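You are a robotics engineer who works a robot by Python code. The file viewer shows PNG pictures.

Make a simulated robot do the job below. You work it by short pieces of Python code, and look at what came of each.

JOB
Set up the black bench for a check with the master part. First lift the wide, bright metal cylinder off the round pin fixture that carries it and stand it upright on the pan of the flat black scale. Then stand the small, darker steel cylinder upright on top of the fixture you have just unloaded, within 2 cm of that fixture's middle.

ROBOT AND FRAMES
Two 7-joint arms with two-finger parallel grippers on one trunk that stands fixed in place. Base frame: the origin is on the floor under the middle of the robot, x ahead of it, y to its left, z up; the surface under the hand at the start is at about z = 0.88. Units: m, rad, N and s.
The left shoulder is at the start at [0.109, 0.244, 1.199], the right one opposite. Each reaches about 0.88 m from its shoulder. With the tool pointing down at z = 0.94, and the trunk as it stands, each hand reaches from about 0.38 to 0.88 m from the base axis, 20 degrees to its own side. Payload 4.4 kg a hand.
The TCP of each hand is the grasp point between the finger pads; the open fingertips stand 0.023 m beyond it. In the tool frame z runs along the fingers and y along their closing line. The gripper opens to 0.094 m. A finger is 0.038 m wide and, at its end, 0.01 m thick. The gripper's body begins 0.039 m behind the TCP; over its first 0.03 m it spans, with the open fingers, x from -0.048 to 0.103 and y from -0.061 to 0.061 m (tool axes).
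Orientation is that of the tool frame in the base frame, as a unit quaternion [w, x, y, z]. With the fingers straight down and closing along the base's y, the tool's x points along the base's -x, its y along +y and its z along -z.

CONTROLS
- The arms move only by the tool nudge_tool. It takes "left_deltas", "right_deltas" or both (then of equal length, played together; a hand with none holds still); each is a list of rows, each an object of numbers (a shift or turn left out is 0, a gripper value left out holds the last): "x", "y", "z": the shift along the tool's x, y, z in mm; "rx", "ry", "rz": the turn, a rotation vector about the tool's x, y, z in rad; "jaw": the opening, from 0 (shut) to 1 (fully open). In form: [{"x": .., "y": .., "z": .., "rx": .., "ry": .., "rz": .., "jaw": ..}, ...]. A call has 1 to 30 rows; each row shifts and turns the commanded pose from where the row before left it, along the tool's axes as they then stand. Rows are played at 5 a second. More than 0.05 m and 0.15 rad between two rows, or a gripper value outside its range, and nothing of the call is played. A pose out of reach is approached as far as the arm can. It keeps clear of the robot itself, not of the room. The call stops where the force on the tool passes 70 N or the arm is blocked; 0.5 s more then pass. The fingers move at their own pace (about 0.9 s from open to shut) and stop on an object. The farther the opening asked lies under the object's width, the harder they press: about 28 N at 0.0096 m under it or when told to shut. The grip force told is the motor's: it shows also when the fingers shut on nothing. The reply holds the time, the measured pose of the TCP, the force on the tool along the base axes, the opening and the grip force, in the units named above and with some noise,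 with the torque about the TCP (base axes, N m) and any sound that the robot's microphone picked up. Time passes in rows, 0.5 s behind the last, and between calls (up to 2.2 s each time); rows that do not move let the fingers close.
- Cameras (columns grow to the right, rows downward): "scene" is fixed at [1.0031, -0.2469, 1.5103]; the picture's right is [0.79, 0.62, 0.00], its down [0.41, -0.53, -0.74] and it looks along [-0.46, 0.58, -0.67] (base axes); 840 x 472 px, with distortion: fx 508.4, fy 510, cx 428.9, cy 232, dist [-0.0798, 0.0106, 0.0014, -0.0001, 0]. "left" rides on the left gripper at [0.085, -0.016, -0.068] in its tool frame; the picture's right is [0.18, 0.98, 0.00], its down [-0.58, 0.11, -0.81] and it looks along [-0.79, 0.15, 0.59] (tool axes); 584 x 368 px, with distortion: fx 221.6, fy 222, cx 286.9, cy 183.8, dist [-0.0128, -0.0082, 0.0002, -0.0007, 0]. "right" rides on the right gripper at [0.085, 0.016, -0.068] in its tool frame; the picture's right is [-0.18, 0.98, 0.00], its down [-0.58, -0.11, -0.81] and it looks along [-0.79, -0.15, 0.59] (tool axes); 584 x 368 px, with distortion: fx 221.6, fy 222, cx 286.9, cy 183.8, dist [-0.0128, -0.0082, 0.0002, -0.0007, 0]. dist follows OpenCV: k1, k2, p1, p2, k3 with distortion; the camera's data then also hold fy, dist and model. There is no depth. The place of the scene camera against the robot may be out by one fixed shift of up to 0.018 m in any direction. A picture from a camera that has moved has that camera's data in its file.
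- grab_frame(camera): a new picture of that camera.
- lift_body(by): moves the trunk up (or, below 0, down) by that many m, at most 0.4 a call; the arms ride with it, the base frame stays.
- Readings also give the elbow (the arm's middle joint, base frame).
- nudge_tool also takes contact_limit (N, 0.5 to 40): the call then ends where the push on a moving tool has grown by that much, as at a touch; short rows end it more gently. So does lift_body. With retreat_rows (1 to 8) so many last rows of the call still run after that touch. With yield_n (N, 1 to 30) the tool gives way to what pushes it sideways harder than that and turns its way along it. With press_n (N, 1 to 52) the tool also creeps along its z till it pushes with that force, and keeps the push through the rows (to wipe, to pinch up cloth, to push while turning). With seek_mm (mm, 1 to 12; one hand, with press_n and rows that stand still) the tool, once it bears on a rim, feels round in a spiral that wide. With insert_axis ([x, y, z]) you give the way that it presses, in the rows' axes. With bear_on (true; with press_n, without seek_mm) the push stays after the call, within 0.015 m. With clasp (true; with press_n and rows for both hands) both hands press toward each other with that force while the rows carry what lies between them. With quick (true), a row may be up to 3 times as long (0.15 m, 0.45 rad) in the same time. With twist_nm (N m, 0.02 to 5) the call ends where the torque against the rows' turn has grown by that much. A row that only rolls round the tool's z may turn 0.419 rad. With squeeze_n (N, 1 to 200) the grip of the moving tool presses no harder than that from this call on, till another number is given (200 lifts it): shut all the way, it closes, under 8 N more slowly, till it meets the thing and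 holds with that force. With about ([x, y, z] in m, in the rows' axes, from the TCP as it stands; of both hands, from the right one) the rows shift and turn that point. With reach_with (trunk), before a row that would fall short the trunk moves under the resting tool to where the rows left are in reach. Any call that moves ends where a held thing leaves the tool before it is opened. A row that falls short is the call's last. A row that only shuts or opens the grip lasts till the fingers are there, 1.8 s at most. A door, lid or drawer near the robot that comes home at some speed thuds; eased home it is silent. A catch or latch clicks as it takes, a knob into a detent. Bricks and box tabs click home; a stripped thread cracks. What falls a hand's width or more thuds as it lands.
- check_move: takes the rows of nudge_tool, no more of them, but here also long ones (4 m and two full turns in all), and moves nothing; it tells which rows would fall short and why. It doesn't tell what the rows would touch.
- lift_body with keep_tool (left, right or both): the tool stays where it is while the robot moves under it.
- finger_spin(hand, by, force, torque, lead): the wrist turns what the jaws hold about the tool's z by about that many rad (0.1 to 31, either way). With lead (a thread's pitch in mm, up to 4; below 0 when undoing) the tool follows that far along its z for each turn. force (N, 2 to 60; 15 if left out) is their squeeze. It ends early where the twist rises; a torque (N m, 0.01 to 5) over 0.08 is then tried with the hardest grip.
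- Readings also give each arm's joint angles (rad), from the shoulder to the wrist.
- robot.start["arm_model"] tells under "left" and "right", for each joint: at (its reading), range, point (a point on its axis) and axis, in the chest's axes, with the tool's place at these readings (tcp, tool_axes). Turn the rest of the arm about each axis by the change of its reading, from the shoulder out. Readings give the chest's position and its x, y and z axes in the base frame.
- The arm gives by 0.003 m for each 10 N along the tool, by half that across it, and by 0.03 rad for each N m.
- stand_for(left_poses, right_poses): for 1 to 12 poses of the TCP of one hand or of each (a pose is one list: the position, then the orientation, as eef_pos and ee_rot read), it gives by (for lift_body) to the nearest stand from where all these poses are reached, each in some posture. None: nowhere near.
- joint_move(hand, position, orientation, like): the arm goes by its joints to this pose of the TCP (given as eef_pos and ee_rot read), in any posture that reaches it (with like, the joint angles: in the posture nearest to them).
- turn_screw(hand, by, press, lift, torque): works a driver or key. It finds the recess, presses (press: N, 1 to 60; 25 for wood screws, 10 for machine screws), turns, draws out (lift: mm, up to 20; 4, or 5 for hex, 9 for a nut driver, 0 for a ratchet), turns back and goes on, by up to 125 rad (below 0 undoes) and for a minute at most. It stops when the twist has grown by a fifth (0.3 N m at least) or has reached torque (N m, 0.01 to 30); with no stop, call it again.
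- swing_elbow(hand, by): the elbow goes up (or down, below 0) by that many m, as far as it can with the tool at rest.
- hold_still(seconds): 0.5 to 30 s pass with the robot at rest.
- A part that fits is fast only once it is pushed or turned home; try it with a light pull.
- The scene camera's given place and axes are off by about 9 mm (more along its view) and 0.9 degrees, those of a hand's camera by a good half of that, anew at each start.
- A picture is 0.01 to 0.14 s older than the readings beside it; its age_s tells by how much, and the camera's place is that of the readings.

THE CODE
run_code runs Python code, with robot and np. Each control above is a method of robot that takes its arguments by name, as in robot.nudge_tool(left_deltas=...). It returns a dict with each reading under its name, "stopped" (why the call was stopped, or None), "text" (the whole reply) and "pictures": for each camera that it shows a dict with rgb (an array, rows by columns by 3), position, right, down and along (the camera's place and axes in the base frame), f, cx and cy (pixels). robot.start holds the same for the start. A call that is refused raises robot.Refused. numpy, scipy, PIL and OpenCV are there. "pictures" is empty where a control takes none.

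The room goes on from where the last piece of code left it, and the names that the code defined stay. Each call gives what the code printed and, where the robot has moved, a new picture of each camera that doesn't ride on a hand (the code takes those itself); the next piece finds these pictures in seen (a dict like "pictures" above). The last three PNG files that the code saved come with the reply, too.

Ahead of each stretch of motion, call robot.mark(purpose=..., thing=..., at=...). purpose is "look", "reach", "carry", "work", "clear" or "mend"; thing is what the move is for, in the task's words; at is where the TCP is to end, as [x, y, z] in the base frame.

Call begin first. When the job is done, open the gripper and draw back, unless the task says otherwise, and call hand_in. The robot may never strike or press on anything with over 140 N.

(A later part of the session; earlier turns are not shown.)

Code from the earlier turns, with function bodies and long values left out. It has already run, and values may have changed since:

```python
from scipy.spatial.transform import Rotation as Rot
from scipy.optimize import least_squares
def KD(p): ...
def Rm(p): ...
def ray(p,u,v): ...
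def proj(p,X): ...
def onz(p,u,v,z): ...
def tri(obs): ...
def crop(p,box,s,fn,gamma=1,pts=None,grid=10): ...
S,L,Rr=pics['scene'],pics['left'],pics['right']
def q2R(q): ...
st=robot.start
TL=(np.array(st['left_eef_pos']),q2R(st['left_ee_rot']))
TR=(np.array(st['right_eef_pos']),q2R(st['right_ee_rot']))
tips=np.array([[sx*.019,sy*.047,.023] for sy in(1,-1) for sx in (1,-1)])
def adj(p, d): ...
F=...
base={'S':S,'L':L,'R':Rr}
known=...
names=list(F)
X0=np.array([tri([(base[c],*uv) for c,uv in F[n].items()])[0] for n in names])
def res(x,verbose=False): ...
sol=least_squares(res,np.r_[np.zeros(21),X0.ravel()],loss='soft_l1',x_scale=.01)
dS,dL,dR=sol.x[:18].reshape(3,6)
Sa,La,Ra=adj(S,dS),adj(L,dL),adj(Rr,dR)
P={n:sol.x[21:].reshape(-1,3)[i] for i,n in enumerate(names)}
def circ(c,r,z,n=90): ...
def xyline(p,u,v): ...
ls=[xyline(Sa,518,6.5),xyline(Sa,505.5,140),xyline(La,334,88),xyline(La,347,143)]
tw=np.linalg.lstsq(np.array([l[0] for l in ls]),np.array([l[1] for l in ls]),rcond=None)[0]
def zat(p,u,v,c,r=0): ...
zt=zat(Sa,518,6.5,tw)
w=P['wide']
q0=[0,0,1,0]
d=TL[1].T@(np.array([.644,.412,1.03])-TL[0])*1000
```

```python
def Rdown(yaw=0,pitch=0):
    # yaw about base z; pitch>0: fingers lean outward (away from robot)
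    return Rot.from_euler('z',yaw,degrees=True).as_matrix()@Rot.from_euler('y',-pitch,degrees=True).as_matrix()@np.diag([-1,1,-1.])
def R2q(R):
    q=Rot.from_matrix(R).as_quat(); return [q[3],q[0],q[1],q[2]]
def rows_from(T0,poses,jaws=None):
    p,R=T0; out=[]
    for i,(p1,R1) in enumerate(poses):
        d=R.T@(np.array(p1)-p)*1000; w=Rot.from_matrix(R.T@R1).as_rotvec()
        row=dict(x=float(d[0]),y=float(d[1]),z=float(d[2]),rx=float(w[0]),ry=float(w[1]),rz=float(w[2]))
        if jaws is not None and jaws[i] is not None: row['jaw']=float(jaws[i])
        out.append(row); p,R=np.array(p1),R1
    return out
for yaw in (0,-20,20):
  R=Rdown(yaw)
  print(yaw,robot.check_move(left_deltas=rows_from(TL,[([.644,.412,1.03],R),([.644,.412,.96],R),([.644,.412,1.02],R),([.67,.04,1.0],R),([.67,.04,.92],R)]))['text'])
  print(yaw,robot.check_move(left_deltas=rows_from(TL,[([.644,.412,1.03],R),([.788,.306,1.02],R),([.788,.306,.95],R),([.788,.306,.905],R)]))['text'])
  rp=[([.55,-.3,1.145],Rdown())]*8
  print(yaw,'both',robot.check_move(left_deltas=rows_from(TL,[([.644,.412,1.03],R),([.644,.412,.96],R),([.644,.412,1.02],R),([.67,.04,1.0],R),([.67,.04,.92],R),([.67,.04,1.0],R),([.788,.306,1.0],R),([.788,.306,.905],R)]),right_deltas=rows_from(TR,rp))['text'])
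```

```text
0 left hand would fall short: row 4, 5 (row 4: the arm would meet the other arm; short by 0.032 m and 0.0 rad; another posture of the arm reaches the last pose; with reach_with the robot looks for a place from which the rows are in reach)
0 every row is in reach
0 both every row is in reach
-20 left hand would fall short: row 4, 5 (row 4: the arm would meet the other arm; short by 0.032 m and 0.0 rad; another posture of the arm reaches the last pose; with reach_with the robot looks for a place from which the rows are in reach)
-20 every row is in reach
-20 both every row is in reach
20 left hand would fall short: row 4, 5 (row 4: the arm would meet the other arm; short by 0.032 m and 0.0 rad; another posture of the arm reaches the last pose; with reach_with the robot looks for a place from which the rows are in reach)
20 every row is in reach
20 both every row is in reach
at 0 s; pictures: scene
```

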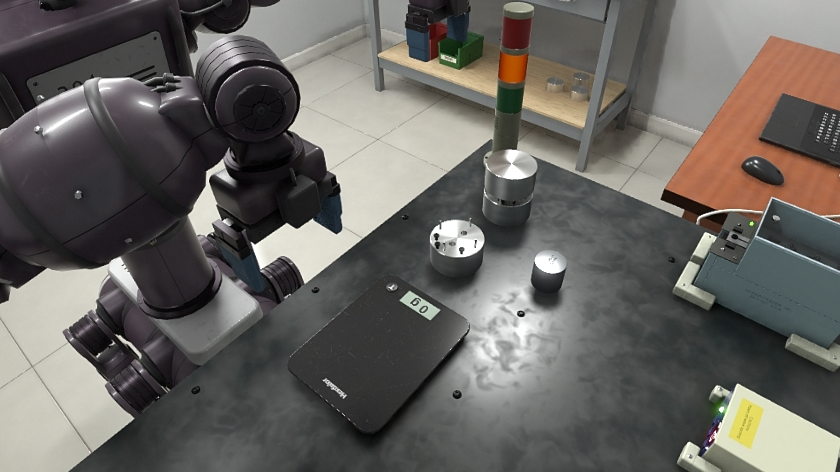

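```python
AM=st['arm_model']
def fk(side,q,rd=st):
    m=AM[side]; R=np.eye(3); t=np.zeros(3); pts=[]
    for a,p,ax,qq in zip(m['at'],m['point'],m['axis'],q):
        p=np.array(p); ax=np.array(ax)/np.linalg.norm(ax)
        pts.append(R@p+t)
        Rj=Rot.from_rotvec(ax*(qq-a)).as_matrix()
        t=t+R@(p-Rj@p); R=R@Rj
    C=np.array(rd['chest axes']).T; c=np.array(rd['chest position'])
    return np.array(pts)@C.T+c, C@(R@np.array(m['tcp'])+t)+c, C@R@np.array(m['tool_axes']).T
pts,tcp,R=fk('left',st['left_joint angles']); print(pts.round(3),tcp.round(4),R.round(3))
def ik(side,q,p,R,rd=st):
    q=np.array(q,float)
    def e(q):
        _,t,Rq=fk(side,q,rd); return np.r_[t-p,Rot.from_matrix(Rq@R.T).as_rotvec()*.3]
    for i in range(30):
        e0=e(q)
        if np.linalg.norm(e0)<1e-5: break
        J=np.array([(e(q+np.eye(7)[k]*1e-5)-e0)/1e-5 for k in range(7)]).T
        q=q-np.linalg.pinv(J)@e0
    return q
def segdist(a,b):
    s=np.linspace(0,1,50)[:,None]; X=a+(b-a)*s
    h=np.maximum(np.linalg.norm(X[:,:2]-tw,axis=1)-.026,0); v=np.maximum(X[:,2]-1.197,0)
    d=np.hypot(h,v); return d.min().round(3),s[d.argmin(),0].round(2)
for yaw in (0,-25,25):
  q=st['left_joint angles']
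  path=[TL[0]+(np.array([.644,.412,1.05])-TL[0])*s for s in np.linspace(0,1,6)]+[np.array([.644,.412,z]) for z in (1.0,.96)]
  for i,p in enumerate(path):
    q=ik('left',q,p,Rdown(yaw*min(i/5,1))); pts,_,_=fk('left',q)
    print(yaw,p.round(3),'elbow',pts[3].round(3),'p4',pts[4].round(3),'wrist',pts[5].round(3),segdist(pts[4],pts[5]),q.round(2))
ptsR,_,_=fk('right',st['right_joint angles'])
print(proj(Sa,ptsR).round(0),((ptsR-Sa['position'])@Sa['along']).round(3))
crop(S,(0,0,400,320),3,'a.png',.7,pts=proj(Sa,np.vstack([np.linspace(ptsR[4],ptsR[5],40),np.linspace(ptsR[5],TR[0],40)])),grid=20)
```

```text
[[0.099 0.172 1.199]
 [0.109 0.245 1.2  ]
 [0.117 0.353 1.227]
 [0.166 0.603 1.298]
 [0.274 0.567 1.312]
 [0.469 0.436 1.323]
 [0.469 0.436 1.268]] [0.4693 0.4362 1.1608] [[-1.    -0.     0.002]
 [-0.     1.     0.002]
 [-0.002  0.002 -1.   ]]
0 [0.468 0.434 1.159] elbow [0.166 0.603 1.297] p4 [0.274 0.566 1.311] wrist [0.468 0.434 1.321] (np.float64(0.164), np.float64(1.0)) [ 0.46  1.82 -0.07  2.07  1.88 -1.61  0.6 ]
0 [0.503 0.43  1.137] elbow [0.209 0.605 1.243] p4 [0.315 0.567 1.265] wrist [0.503 0.43  1.299] (np.float64(0.133), np.float64(0.86)) [ 0.72  1.64 -0.29  2.    1.74 -1.72  0.63]
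0 [0.539 0.426 1.115] elbow [0.245 0.596 1.207] p4 [0.351 0.559 1.231] wrist [0.539 0.425 1.277] (np.float64(0.101), np.float64(0.73)) [ 0.82  1.5  -0.38  1.92  1.64 -1.77  0.62]
0 [0.574 0.421 1.094] elbow [0.276 0.583 1.181] p4 [0.383 0.549 1.205] wrist [0.574 0.421 1.256] (np.float64(0.071), np.float64(0.63)) [ 0.89  1.4  -0.45  1.82  1.55 -1.79  0.59]
0 [0.609 0.416 1.072] elbow [0.304 0.566 1.162] p4 [0.413 0.536 1.183] wrist [0.609 0.416 1.234] (np.float64(0.049), np.float64(0.53)) [ 0.95  1.3  -0.51  1.71  1.47 -1.79  0.55]
0 [0.644 0.412 1.05 ] elbow [0.331 0.547 1.146] p4 [0.442 0.522 1.164] wrist [0.644 0.412 1.212] (np.float64(0.039), np.float64(0.43)) [ 1.01  1.21 -0.57  1.58  1.39 -1.78  0.5 ]
0 [0.644 0.412 1.   ] elbow [0.326 0.546 1.125] p4 [0.438 0.521 1.132] wrist [0.644 0.412 1.162] (np.float64(0.04), np.float64(0.45)) [ 0.94  1.18 -0.6   1.57  1.34 -1.7   0.49]
0 [0.644 0.412 0.96 ] elbow [0.323 0.543 1.108] p4 [0.436 0.519 1.107] wrist [0.644 0.412 1.122] (np.float64(0.042), np.float64(0.45)) [ 0.9   1.15 -0.62  1.55  1.3  -1.64  0.47]
-25 [0.468 0.434 1.159] elbow [0.166 0.603 1.297] p4 [0.274 0.566 1.311] wrist [0.468 0.434 1.321] (np.float64(0.164), np.float64(1.0)) [ 0.46  1.82 -0.07  2.07  1.88 -1.61  0.6 ]
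-25 [0.503 0.43  1.137] elbow [0.21  0.605 1.24 ] p4 [0.316 0.567 1.263] wrist [0.503 0.43  1.299] (np.float64(0.133), np.float64(0.86)) [ 0.71  1.63 -0.28  2.    1.74 -1.73  0.54]
-25 [0.539 0.426 1.115] elbow [0.246 0.596 1.204] p4 [0.352 0.559 1.229] wrist [0.539 0.425 1.277] (np.float64(0.1), np.float64(0.73)) [ 0.81  1.5  -0.37  1.92  1.63 -1.78  0.45]
-25 [0.574 0.421 1.094] elbow [0.276 0.583 1.179] p4 [0.384 0.549 1.203] wrist [0.574 0.421 1.256] (np.float64(0.071), np.float64(0.63)) [ 0.88  1.39 -0.44  1.82  1.54 -1.8   0.33]
-25 [0.609 0.416 1.072] elbow [0.305 0.566 1.16 ] p4 [0.414 0.536 1.181] wrist [0.609 0.416 1.234] (np.float64(0.048), np.float64(0.53)) [ 0.94  1.3  -0.5   1.71  1.46 -1.8   0.2 ]
-25 [0.644 0.412 1.05 ] elbow [0.331 0.547 1.145] p4 [0.442 0.522 1.163] wrist [0.644 0.412 1.212] (np.float64(0.039), np.float64(0.43)) [ 1.    1.21 -0.56  1.58  1.39 -1.78  0.06]
-25 [0.644 0.412 1.   ] elbow [0.326 0.545 1.124] p4 [0.438 0.521 1.131] wrist [0.644 0.412 1.162] (np.float64(0.04), np.float64(0.45)) [ 0.94  1.18 -0.59  1.57  1.34 -1.7   0.05]
-25 [0.644 0.412 0.96 ] elbow [0.323 0.542 1.107] p4 [0.435 0.519 1.106] wrist [0.644 0.412 1.122] (np.float64(0.042), np.float64(0.45)) [ 0.9   1.15 -0.61  1.55  1.3  -1.64  0.04]
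25 [0.468 0.434 1.159] elbow [0.166 0.603 1.297] p4 [0.274 0.566 1.311] wrist [0.468 0.434 1.321] (np.float64(0.164), np.float64(1.0)) [ 0.46  1.82 -0.07  2.07  1.88 -1.61  0.6 ]
25 [0.503 0.43  1.137] elbow [0.209 0.605 1.245] p4 [0.315 0.567 1.266] wrist [0.503 0.43  1.299] (np.float64(0.134), np.float64(0.88)) [ 0.73  1.65 -0.31  2.    1.75 -1.71  0.71]
25 [0.539 0.426 1.115] elbow [0.244 0.597 1.209] p4 [0.351 0.56  1.233] wrist [0.539 0.425 1.277] (np.float64(0.101), np.float64(0.73)) [ 0.83  1.51 -0.39  1.92  1.64 -1.76  0.79]
25 [0.574 0.421 1.094] elbow [0.276 0.583 1.184] p4 [0.383 0.549 1.206] wrist [0.574 0.421 1.256] (np.float64(0.072), np.float64(0.63)) [ 0.9   1.4  -0.46  1.82  1.55 -1.78  0.85]
25 [0.609 0.416 1.072] elbow [0.304 0.567 1.164] p4 [0.413 0.537 1.184] wrist [0.609 0.416 1.234] (np.float64(0.049), np.float64(0.53)) [ 0.96  1.31 -0.53  1.71  1.47 -1.78  0.9 ]
25 [0.644 0.412 1.05 ] elbow [0.331 0.547 1.148] p4 [0.442 0.522 1.165] wrist [0.644 0.412 1.212] (np.float64(0.039), np.float64(0.43)) [ 1.01  1.22 -0.58  1.58  1.4  -1.77  0.94]
25 [0.644 0.412 1.   ] elbow [0.326 0.546 1.126] p4 [0.438 0.521 1.133] wrist [0.644 0.412 1.162] (np.float64(0.04), np.float64(0.45)) [ 0.95  1.19 -0.6   1.57  1.35 -1.69  0.92]
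25 [0.644 0.412 0.96 ] elbow [0.323 0.543 1.109] p4 [0.436 0.519 1.108] wrist [0.644 0.412 1.122] (np.float64(0.042), np.float64(0.45)) [ 0.9   1.16 -0.63  1.55  1.31 -1.63  0.91]
[[ -48.   89.]
 [-108.  104.]
 [-124.  147.]
 [-145.  290.]
 [ -25.  240.]
 [ 247.   82.]
 [ 263.  141.]] [0.639 0.577 0.51  0.357 0.356 0.395 0.433]
at 0 s; pictures: a.png
```

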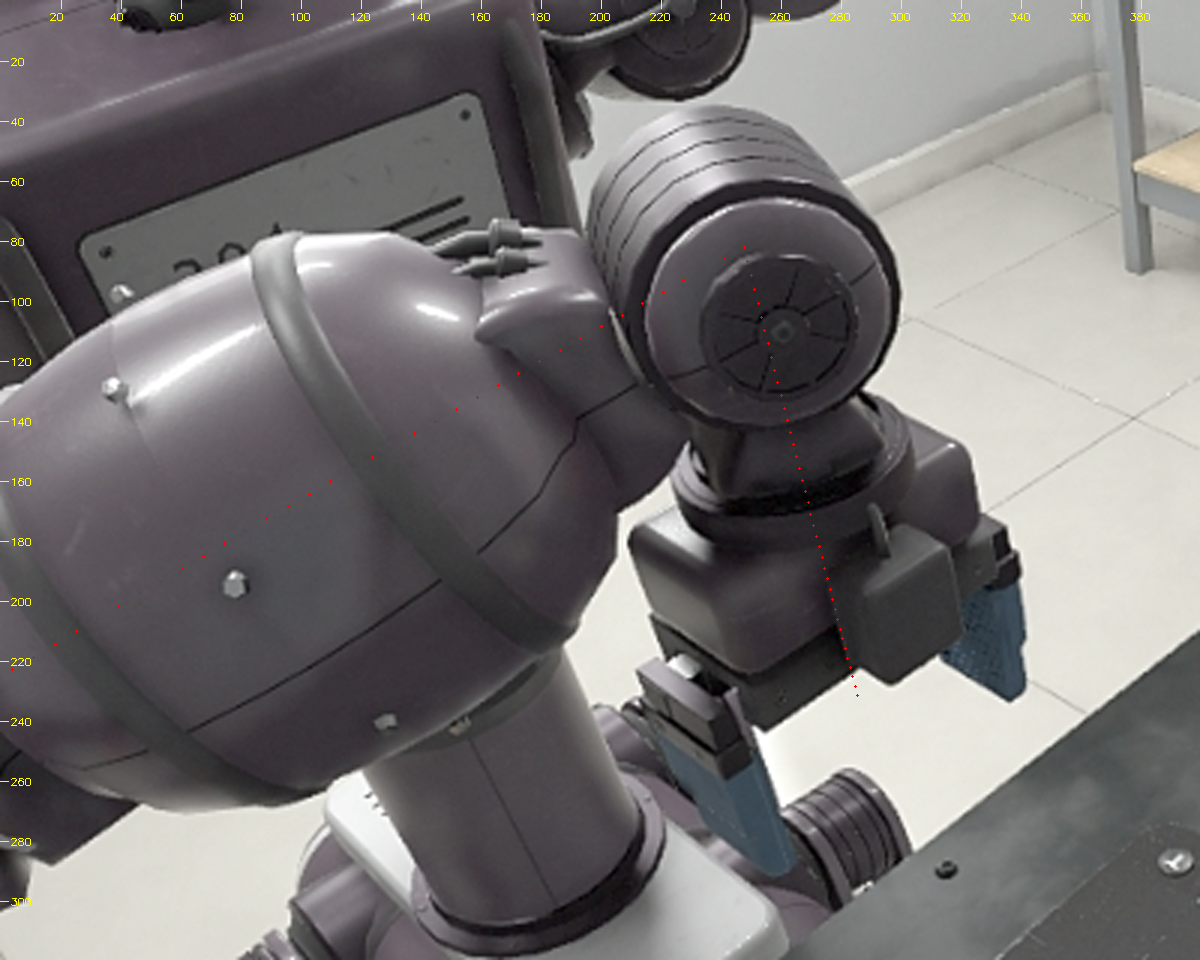

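```python
def swivel(pts):
    s,e,w=pts[1],pts[3],pts[5]; u=(w-s)/np.linalg.norm(w-s); v=(e-s)-u*((e-s)@u)
    h=np.cross([0,0,1],u); h/=np.linalg.norm(h); up=np.cross(u,h)
    return np.degrees(np.arctan2(v@up,v@h))
def iks(q,p,R,sw,rd=st):
    def e(q):
        pts,t,Rq=fk('left',q,rd); return np.r_[t-p,Rot.from_matrix(Rq@R.T).as_rotvec()*.3,(swivel(pts)-sw)*.003]
    return least_squares(e,q).x
print('start swivel',swivel(fk('left',st['left_joint angles'])[0]))
print(np.array(AM['left']['range']).T)
for p in ([.644,.412,.96],[.644,.412,1.05],[.67,.04,.92],[.788,.306,.905]):
    q=np.array([0.9,1.15,-0.62,1.55,1.3,-1.64,0.47]); print(p)
    for sw in (-60,-45,-30,-15,0,15,30,45,60,75):
        q=iks(q,np.array(p),Rdown(0),sw); pts,t,_=fk('left',q)
        print('  ',sw,pts[3].round(3),segdist(pts[4],pts[5]),q.round(2),np.linalg.norm(t-p).round(4))
```

```text
start swivel 6.092252000602924
[[-1.15192 -0.40143 -2.56563  0.03491 -2.86234 -2.00713 -3.00197]
 [ 2.96706  2.56563  2.56563  2.51327  2.86234  2.00713  3.00197]]
[0.644, 0.412, 0.96]
   -60 [0.336 0.433 0.964] (np.float64(0.082), np.float64(0.51)) [ 0.74  0.63  0.09  1.54  0.62 -2.12  0.13] 0.0
   -45 [0.326 0.48  1.   ] (np.float64(0.065), np.float64(0.47)) [ 0.74  0.81 -0.11  1.54  0.87 -1.99  0.29] 0.0
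   -30 [0.322 0.516 1.047] (np.float64(0.052), np.float64(0.45)) [ 0.78  0.98 -0.32  1.54  1.09 -1.83  0.4 ] 0.0
   -15 [0.322 0.541 1.102] (np.float64(0.043), np.float64(0.45)) [ 0.88  1.14 -0.59  1.55  1.28 -1.66  0.47] 0.0
   0 [0.329 0.551 1.161] (np.float64(0.038), np.float64(0.45)) [ 1.07  1.27 -0.93  1.56  1.46 -1.47  0.51] 0.0
   15 [0.341 0.547 1.223] (np.float64(0.037), np.float64(0.41)) [ 1.35  1.34 -1.37  1.57  1.63 -1.27  0.51] 0.0
   30 [0.357 0.527 1.28 ] (np.float64(0.041), np.float64(0.37)) [ 1.68  1.34 -1.86  1.56  1.81 -1.07  0.48] 0.0
   45 [0.378 0.494 1.329] (np.float64(0.054), np.float64(0.41)) [ 1.95  1.25 -2.28  1.56  2.03 -0.89  0.4 ] 0.0
   60 [0.4   0.45  1.365] (np.float64(0.075), np.float64(0.47)) [ 2.11  1.11 -2.6   1.55  2.31 -0.73  0.25] 0.0
   75 [0.421 0.399 1.388] (np.float64(0.096), np.float64(0.55)) [ 2.2   0.95 -2.86  1.54  2.69 -0.61  0.  ] 0.0
[0.644, 0.412, 1.05]
   -60 [0.366 0.445 1.007] (np.float64(0.075), np.float64(0.41)) [ 0.86  0.7   0.1   1.57  0.71 -2.27  0.19] 0.0
   -45 [0.351 0.49  1.044] (np.float64(0.058), np.float64(0.41)) [ 0.86  0.88 -0.09  1.57  0.98 -2.13  0.35] 0.0
   -30 [0.339 0.525 1.092] (np.float64(0.046), np.float64(0.41)) [ 0.91  1.06 -0.31  1.58  1.21 -1.96  0.45] 0.0
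   -15 [0.331 0.548 1.149] (np.float64(0.039), np.float64(0.43)) [ 1.01  1.22 -0.58  1.58  1.4  -1.77  0.5 ] 0.0
   0 [0.328 0.555 1.211] (np.float64(0.039), np.float64(0.45)) [ 1.22  1.35 -0.95  1.59  1.57 -1.57  0.52] 0.0
   15 [0.331 0.548 1.275] (np.float64(0.055), np.float64(0.49)) [ 1.56  1.42 -1.45  1.6   1.74 -1.37  0.5 ] 0.0
   30 [0.339 0.524 1.335] (np.float64(0.076), np.float64(0.57)) [ 1.93  1.39 -1.99  1.6   1.92 -1.18  0.44] 0.0
   45 [0.353 0.488 1.385] (np.float64(0.093), np.float64(0.65)) [ 2.2   1.28 -2.41  1.59  2.14 -1.    0.34] 0.0
   60 [0.37  0.442 1.422] (np.float64(0.107), np.float64(0.76)) [ 2.34  1.13 -2.72  1.58  2.41 -0.85  0.18] 0.0
   75 [0.389 0.389 1.446] (np.float64(0.116), np.float64(0.86)) [ 2.41  0.96 -2.96  1.58  2.75 -0.75 -0.04] 0.0
[0.67, 0.04, 0.92]
   -60 [0.412 0.242 0.969] (np.float64(0.328), np.float64(0.0)) [ 1.02  0.19 -0.42  1.36  0.56 -1.98  0.72] 0.0
   -45 [0.432 0.28  1.001] (np.float64(0.298), np.float64(0.0)) [ 1.1   0.33 -0.63  1.37  0.81 -1.87  0.86] 0.0
   -30 [0.452 0.307 1.042] (np.float64(0.275), np.float64(0.0)) [ 1.2   0.45 -0.85  1.37  1.03 -1.73  0.97] 0.0
   -15 [0.469 0.323 1.091] (np.float64(0.263), np.float64(0.0)) [ 1.33  0.54 -1.09  1.38  1.23 -1.57  1.04] 0.0
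   0 [0.483 0.326 1.144] (np.float64(0.26), np.float64(0.0)) [ 1.48  0.6  -1.34  1.38  1.42 -1.4   1.08] 0.0
   15 [0.492 0.315 1.197] (np.float64(0.269), np.float64(0.0)) [ 1.64  0.62 -1.6   1.38  1.61 -1.23  1.09] 0.0
   30 [0.496 0.291 1.246] (np.float64(0.287), np.float64(0.0)) [ 1.8   0.59 -1.86  1.38  1.82 -1.05  1.07] 0.0
   45 [0.494 0.256 1.288] (np.float64(0.315), np.float64(0.0)) [ 1.95  0.53 -2.1   1.37  2.06 -0.89  0.99] 0.0
   60 [0.487 0.213 1.32 ] (np.float64(0.35), np.float64(0.0)) [ 2.07  0.43 -2.34  1.37  2.35 -0.75  0.85] 0.0
   75 [0.475 0.165 1.34 ] (np.float64(0.389), np.float64(0.0)) [ 2.17  0.31 -2.55  1.37  2.71 -0.65  0.63] 0.0
[0.788, 0.306, 0.905]
   -60 [0.443 0.331 1.036] (np.float64(0.172), np.float64(0.0)) [ 1.13  0.46 -0.15  0.83  0.52 -1.74  0.12] 0.0
   -45 [0.445 0.355 1.054] (np.float64(0.151), np.float64(0.0)) [ 1.16  0.55 -0.4   0.83  0.77 -1.67  0.21] 0.0
   -30 [0.448 0.374 1.078] (np.float64(0.135), np.float64(0.0)) [ 1.21  0.64 -0.66  0.83  1.01 -1.59  0.28] 0.0
   -15 [0.453 0.387 1.106] (np.float64(0.125), np.float64(0.0)) [ 1.28  0.71 -0.93  0.84  1.25 -1.49  0.32] 0.0
   0 [0.459 0.392 1.136] (np.float64(0.121), np.float64(0.0)) [ 1.38  0.76 -1.21  0.84  1.48 -1.38  0.35] 0.0
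   15 [0.466 0.388 1.167] (np.float64(0.124), np.float64(0.0)) [ 1.49  0.79 -1.5   0.84  1.72 -1.26  0.34] 0.0
   30 [0.474 0.377 1.196] (np.float64(0.135), np.float64(0.0)) [ 1.6   0.78 -1.8   0.84  1.96 -1.15  0.31] 0.0
   45 [0.481 0.358 1.22 ] (np.float64(0.151), np.float64(0.0)) [ 1.7   0.74 -2.08  0.84  2.23 -1.06  0.25] 0.0
   60 [0.488 0.334 1.239] (np.float64(0.172), np.float64(0.0)) [ 1.79  0.68 -2.36  0.83  2.51 -0.98  0.15] 0.0
   75 [0.493 0.306 1.25 ] (np.float64(0.197), np.float64(0.0)) [ 1.85  0.6  -2.62  0.83  2.82 -0.93  0.03] 0.0
at 0 s; pictures: none, as the robot has not moved
```

```python
for yaw,pitch in ((20,10),(30,15),(45,15),(45,20),(60,20),(70,20)):
    q=np.array([0.9,1.15,-0.62,1.55,1.3,-1.64,0.47+np.radians(yaw)]); print(yaw,pitch)
    for sw in (0,-15,-30,-45,-55):
        q=iks(q,np.array([.644,.412,.96]),Rdown(yaw,pitch),sw); pts,t,_=fk('left',q)
        q2=iks(q,np.array([.644,.412,1.04]),Rdown(yaw,pitch),sw); pts2,_,_=fk('left',q2)
        print('  ',sw,pts[3].round(3),segdist(pts[4],pts[5])[0],segdist(pts2[4],pts2[5])[0],q.round(2),q2[5].round(2))
```

```text
20 10
   0 [0.312 0.562 1.159] 0.052 0.051 [ 1.    1.3  -0.88  1.67  1.3  -1.36  0.94] -1.46
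   -15 [0.305 0.55  1.096] 0.056 0.053 [ 0.81  1.16 -0.54  1.66  1.15 -1.55  0.87] -1.66
   -30 [0.303 0.524 1.037] 0.065 0.059 [ 0.71  0.99 -0.29  1.66  0.97 -1.73  0.77] -1.85
   -45 [0.307 0.485 0.988] 0.077 0.07 [ 0.68  0.8  -0.08  1.65  0.77 -1.88  0.64] -2.01
   -55 [0.313 0.453 0.961] 0.086 0.08 [ 0.67  0.68  0.04  1.65  0.62 -1.97  0.53] -2.11
30 15
   0 [0.309 0.563 1.157] 0.061 0.06 [ 0.99  1.3  -0.88  1.72  1.19 -1.36  1.18] -1.45
   -15 [0.301 0.551 1.092] 0.067 0.063 [ 0.79  1.16 -0.54  1.71  1.04 -1.55  1.08] -1.65
   -30 [0.298 0.524 1.033] 0.075 0.069 [ 0.7   0.98 -0.29  1.7   0.87 -1.71  0.97] -1.83
   -45 [0.302 0.484 0.982] 0.088 0.08 [ 0.66  0.8  -0.09  1.7   0.68 -1.86  0.82] -1.99
   -55 [0.307 0.451 0.954] 0.097 0.09 [ 0.65  0.67  0.04  1.7   0.53 -1.93  0.7 ] -2.08
45 15
   0 [0.318 0.558 1.158] 0.063 0.062 [ 1.02  1.29 -0.91  1.7   1.18 -1.43  1.44] -1.52
   -15 [0.309 0.546 1.093] 0.069 0.065 [ 0.83  1.14 -0.57  1.7   1.02 -1.61  1.35] -1.72
   -30 [0.307 0.52  1.034] 0.078 0.072 [ 0.72  0.97 -0.31  1.69  0.84 -1.77  1.23] -1.89
   -45 [0.309 0.479 0.983] 0.092 0.084 [ 0.68  0.79 -0.11  1.69  0.63 -1.91  1.07] -2.05
   -55 [0.313 0.446 0.956] 0.102 0.095 [ 0.67  0.66  0.02  1.69  0.48 -1.98  0.95] -2.13
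45 20
   0 [0.315 0.559 1.155] 0.072 0.07 [ 1.    1.29 -0.9   1.75  1.07 -1.42  1.49] -1.52
   -15 [0.306 0.547 1.089] 0.078 0.073 [ 0.81  1.14 -0.57  1.74  0.93 -1.6   1.38] -1.71
   -30 [0.302 0.52  1.029] 0.088 0.081 [ 0.7   0.97 -0.32  1.73  0.75 -1.76  1.24] -1.88
   -45 [0.303 0.479 0.977] 0.101 0.093 [ 0.66  0.78 -0.11  1.73  0.55 -1.88  1.07] -2.02
   -55 [0.307 0.445 0.949] 0.112 0.104 [ 0.65  0.65  0.01  1.73  0.4  -1.94  0.94] -2.1
60 20
   0 [0.327 0.551 1.156] 0.071 0.069 [ 1.05  1.26 -0.94  1.71  1.08 -1.51  1.74] -1.61
   -15 [0.318 0.54  1.091] 0.078 0.073 [ 0.85  1.12 -0.61  1.7   0.92 -1.69  1.63] -1.8
   -30 [0.314 0.513 1.031] 0.089 0.081 [ 0.74  0.95 -0.35  1.7   0.73 -1.84  1.49] -1.96
   -45 [0.314 0.472 0.98 ] 0.104 0.095 [ 0.69  0.77 -0.14  1.7   0.51 -1.96  1.31] -2.1
   -55 [0.317 0.439 0.953] 0.116 0.108 [ 0.68  0.64 -0.02  1.7   0.34 -2.01  1.18] -2.17
70 20
   0 [0.335 0.546 1.156] 0.069 0.068 [ 1.08  1.24 -0.97  1.68  1.1  -1.57  1.9 ] -1.66
   -15 [0.326 0.535 1.092] 0.076 0.071 [ 0.88  1.11 -0.63  1.68  0.93 -1.74  1.79] -1.85
   -30 [0.321 0.508 1.033] 0.088 0.08 [ 0.77  0.94 -0.37  1.67  0.73 -1.89  1.65] -2.02
   -45 [0.322 0.468 0.983] 0.104 0.095 [ 0.72  0.76 -0.16  1.67  0.49 -2.01  1.48] -2.15
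   -55 [0.324 0.436 0.956] 0.117 0.109 [ 0.7   0.64 -0.03  1.67  0.32 -2.06  1.34] -2.21
at 0 s; pictures: none, as the robot has not moved
```

```python
Rg=Rdown(45,22)
grasp=np.array([.644,.412,.973]); hover=grasp-Rg[:,2]*.07
q1=iks(np.array([0.66,0.8,-0.15,1.73,0.6,-1.88,1.1]),hover,Rg,-38); print(hover,q1.round(3))
qs=np.array(st['left_joint angles'])
box=np.array([[x,y,z] for x in np.linspace(-.06,.103,8) for y in np.linspace(-.065,.065,5) for z in (-.039,-.1)]+[[x,y,.023] for x in(-.02,.02) for y in (-.06,.06)])
def towerd(X):
    h=np.maximum(np.linalg.norm(X[:,:2]-tw,axis=1)-.026,0); v=np.maximum(X[:,2]-1.197,0); return np.hypot(h,v).min().round(3)
for s in np.linspace(0,1,11):
    pts,t,R=fk('left',qs+(q1-qs)*s); B=box@R.T+t
    print(round(s,1),t.round(3),'elbow',pts[3].round(3),'fore',segdist(pts[4],pts[5])[0],'hand',towerd(B),'zmin',B[:,2].min().round(3))
```

```text
[0.62545792 0.39345792 1.03790287] [ 0.747  0.921 -0.176  1.867  0.718 -1.992  1.224]
0.0 [0.469 0.436 1.161] elbow [0.166 0.603 1.298] fore 0.165 hand 0.018 zmin 1.138
0.1 [0.485 0.445 1.148] elbow [0.177 0.608 1.267] fore 0.148 hand 0.003 zmin 1.122
0.2 [0.501 0.452 1.134] elbow [0.189 0.61  1.236] fore 0.132 hand 0.0 zmin 1.107
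0.3 [0.517 0.455 1.121] elbow [0.203 0.609 1.206] fore 0.116 hand 0.0 zmin 1.092
0.4 [0.534 0.456 1.107] elbow [0.218 0.604 1.176] fore 0.101 hand 0.0 zmin 1.077
0.5 [0.551 0.453 1.094] elbow [0.234 0.596 1.147] fore 0.089 hand 0.0 zmin 1.063
0.6 [0.567 0.448 1.08 ] elbow [0.25  0.584 1.12 ] fore 0.082 hand 0.0 zmin 1.05
0.7 [0.583 0.439 1.068] elbow [0.267 0.57  1.094] fore 0.082 hand 0.002 zmin 1.037
0.8 [0.598 0.427 1.057] elbow [0.284 0.552 1.07 ] fore 0.088 hand 0.018 zmin 1.026
0.9 [0.612 0.412 1.047] elbow [0.301 0.531 1.048] fore 0.096 hand 0.035 zmin 1.017
1.0 [0.625 0.393 1.038] elbow [0.318 0.508 1.028] fore 0.107 hand 0.053 zmin 1.009
at 0 s; pictures: none, as the robot has not moved
```

```python
from scipy.spatial.transform import Slerp
def ease(n):
    t=np.arange(1,n+1)/n; return t*t*(3-2*t)
def bez(ctrl,s):
    c=[np.array(x,float) for x in ctrl]
    while len(c)>1: c=[a*(1-s)+b*s for a,b in zip(c[:-1],c[1:])]
    return c[0]
def path(ctrl,R0,R1,n):
    sl=Slerp([0,1],Rot.from_matrix([R0,R1]))
    return [(bez(ctrl,s),sl(min(s,1)).as_matrix()) for s in ease(n)]
def sim(poses,q,rd=st):
    for p,R in poses:
        q=ik('left',q,p,R,rd); pts,t,_=fk('left',q,rd); B=box@R.T+p
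        print(p.round(3),'sw',round(swivel(pts)),'fore',segdist(pts[4],pts[5])[0],'hand',towerd(B),'zmin',B[:,2].min().round(3),'q6',q[5].round(2))
    return q
Rg=Rdown(45,30)
grasp=np.array([.644,.412,.974]); hover=grasp-Rg[:,2]*.09
pl=path([TL[0],[.50,.35,1.14],hover-Rg[:,2]*.05,hover],TL[1],Rg,11)
pr=path([TR[0],[.60,-.20,1.145]],TR[1],TR[1],11)
sim(pl+[(grasp,Rg)],st['left_joint angles'])
rl,rr=rows_from(TL,pl),rows_from(TR,pr)
print(max(np.linalg.norm([r['rx'],r['ry'],r['rz']]) for r in rl),max(np.linalg.norm([r['x'],r['y'],r['z']]) for r in rl))
print(robot.check_move(left_deltas=rl,right_deltas=rr)['text'])
```

```text
[0.471 0.429 1.158] sw 4 fore 0.167 hand 0.023 zmin 1.134 q6 -1.63
[0.478 0.415 1.154] sw 0 fore 0.17 hand 0.031 zmin 1.129 q6 -1.67
[0.491 0.397 1.146] sw -4 fore 0.168 hand 0.041 zmin 1.12 q6 -1.71
[0.51  0.382 1.136] sw -7 fore 0.159 hand 0.051 zmin 1.107 q6 -1.74
[0.533 0.372 1.122] sw -9 fore 0.146 hand 0.058 zmin 1.092 q6 -1.76
[0.558 0.368 1.107] sw -10 fore 0.133 hand 0.063 zmin 1.076 q6 -1.76
[0.579 0.368 1.091] sw -11 fore 0.123 hand 0.065 zmin 1.059 q6 -1.76
[0.596 0.372 1.076] sw -11 fore 0.117 hand 0.064 zmin 1.045 q6 -1.75
[0.606 0.376 1.063] sw -11 fore 0.115 hand 0.063 zmin 1.033 q6 -1.74
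[0.611 0.379 1.055] sw -11 fore 0.114 hand 0.062 zmin 1.025 q6 -1.74
[0.612 0.38  1.052] sw -11 fore 0.114 hand 0.061 zmin 1.022 q6 -1.74
[0.644 0.412 0.974] sw -10 fore 0.091 hand 0.052 zmin 0.944 q6 -1.56
0.12712542968214938 29.070153755082426
every row is in reach
at 0 s; pictures: scene
```

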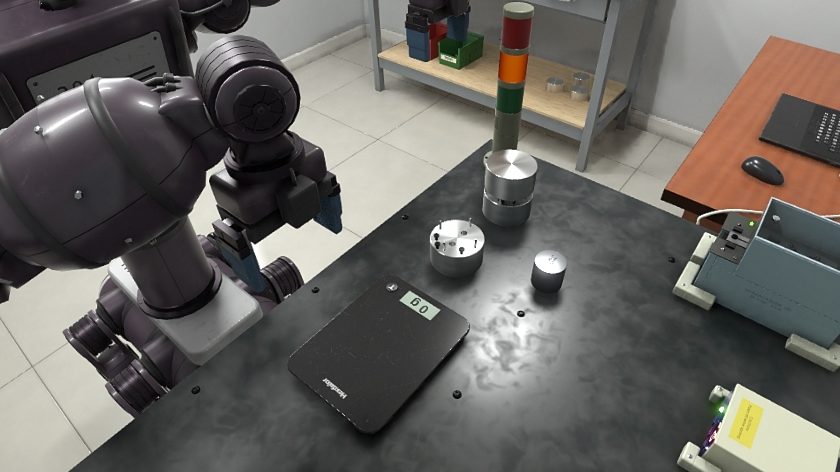

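```python
robot.mark(purpose="reach",thing="wide, bright metal cylinder",at=grasp.tolist())
r=robot.nudge_tool(left_deltas=rl,right_deltas=rr); print(r['text'])
cmd=(hover.copy(),Rg.copy())
def status(r):
    pts,t,_=fk('left',r['left_joint angles'],r); print('sw',round(swivel(pts)),'fore',segdist(pts[4],pts[5]))
status(r)
def snap(c):
    g=robot.grab_frame(camera=c); return g['pictures'][c]
r1=r; L1=snap('left'); S1=snap('scene'); R1=snap('right')
crop(L1,(0,0,584,368),2,'l.png',.8,grid=20)
crop(S1,(330,0,630,300),3,'a.png',.8,grid=20)
```

```text
time: 2.7
left_eef_pos: [0.6127, 0.3818, 1.0512]
left_ee_rot: [0.241, -0.371, 0.891, 0.102]
left_force: [0.3, -0.1, -0.5]
left_moment: [0.03, -0.01, -0.01]
left_finger_gap: 0.0938
left_grasp_force: 0.2
left_joint angles: [0.916, 1.26, -0.595, 1.998, 0.913, -1.751, 1.553]
left_elbow: [0.3075, 0.5594, 1.1425]
right_eef_pos: [0.6015, -0.2023, 1.1451]
right_ee_rot: [0.0, 0.0, 1.0, -0.001]
right_force: [0.4, 0.0, 0.3]
right_moment: [0.01, -0.02, 0.03]
right_finger_gap: 0.0938
right_grasp_force: 0.0
right_joint angles: [1.539, 1.127, -1.009, 1.836, -1.456, 1.74, -2.08]
right_elbow: [0.4095, -0.4836, 1.2427]
left joints allow a turn about the tool's z of: [4.712, -1.745]
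right joints allow a turn about the tool's z of: [5.061, -0.873]
trunk travel left (down, up): [-0.211, 0.178]
chest position: [0.0792, -0.0, 1.2019]
chest axes: [[0.9818, 0.0, -0.1899], [0.0, 1.0, 0.0002], [0.1899, -0.0002, 0.9818]]
sw -11 fore (np.float64(0.116), np.float64(0.35))
at 3 s; pictures: scene, l.png, a.png
```

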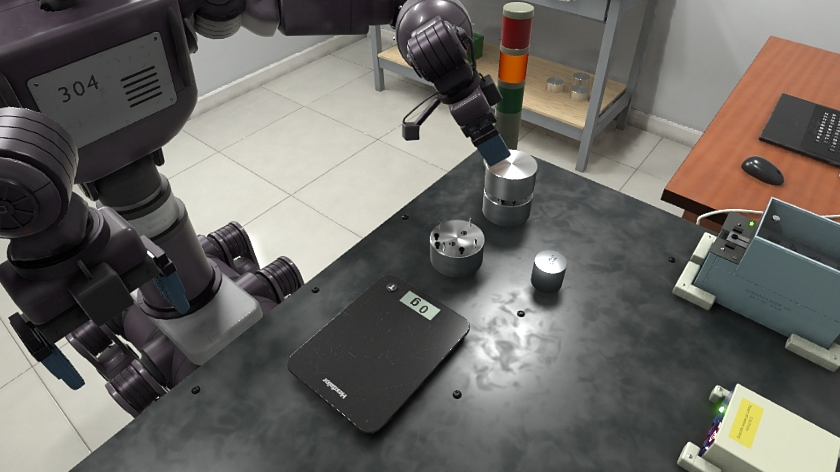

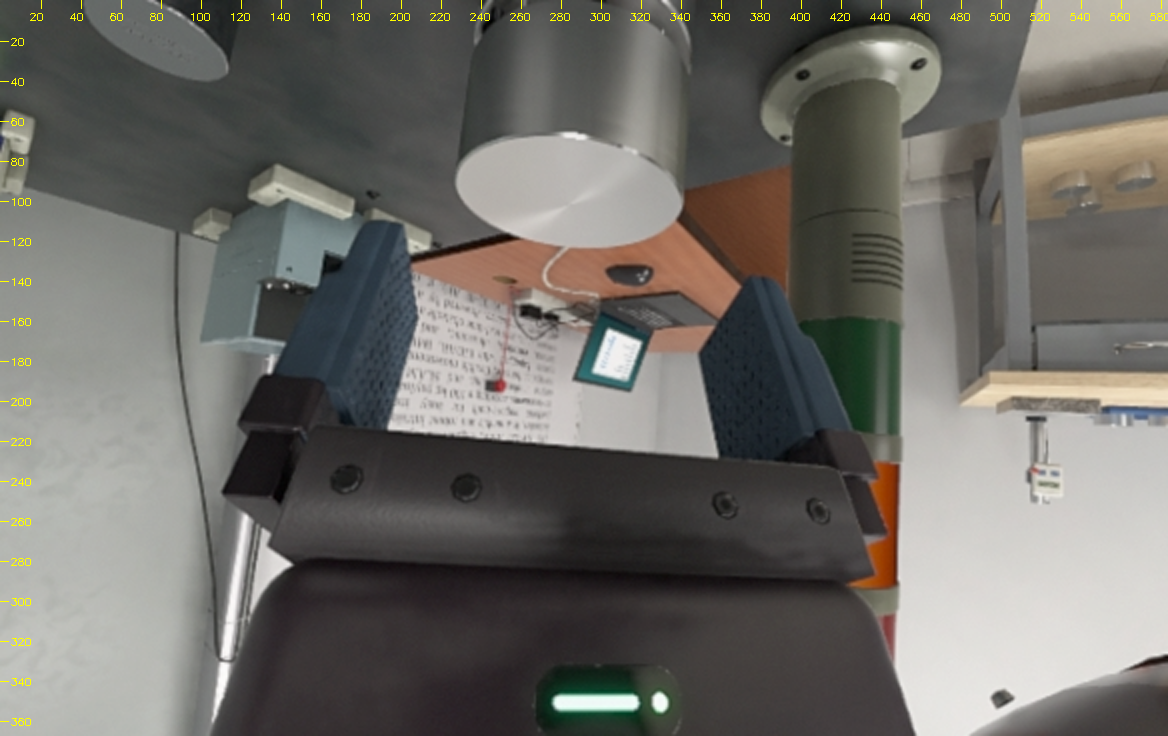

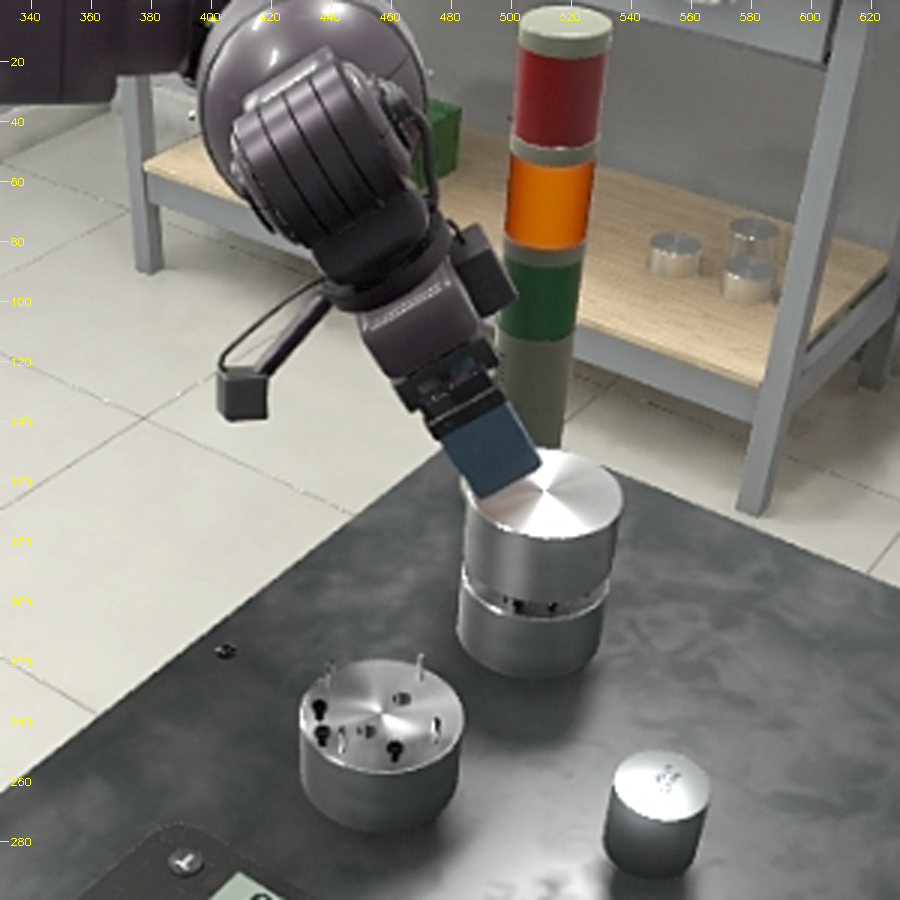

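```python
def snapn(c,n=6):
    ps=[snap(c) for i in range(n)]; p=dict(ps[0])
    p['rgb']=np.mean([x['rgb'] for x in ps],0).astype(np.uint8)
    for k in ('position','right','down','along'): p[k]=np.mean([x[k] for x in ps],0)
    print(c,'pos sd',np.std([x['position'] for x in ps],0).round(5))
    return p
L1=snapn('left'); L1a=adj(L1,dL)
print(proj(L1a,P['wide']),proj(L1a,P['small']),proj(L1a,P['b5']))
crop(L1,(215,0,360,135),7,'a.png',1.3,pts=proj(L1a,circ(P['wide'],.0445,P['wide'][2])))
crop(L1,(130,90,450,280),4,'l.png',.6)
crop(R1,(0,0,584,368),2,'r.png',.8,grid=20)
```

```text
left pos sd [0. 0. 0.]
[[285.6067834   99.36229772]] [[78.199057   14.92705729]] [[187.134775    96.74087042]]
at 3 s; pictures: a.png, l.png, r.png
```

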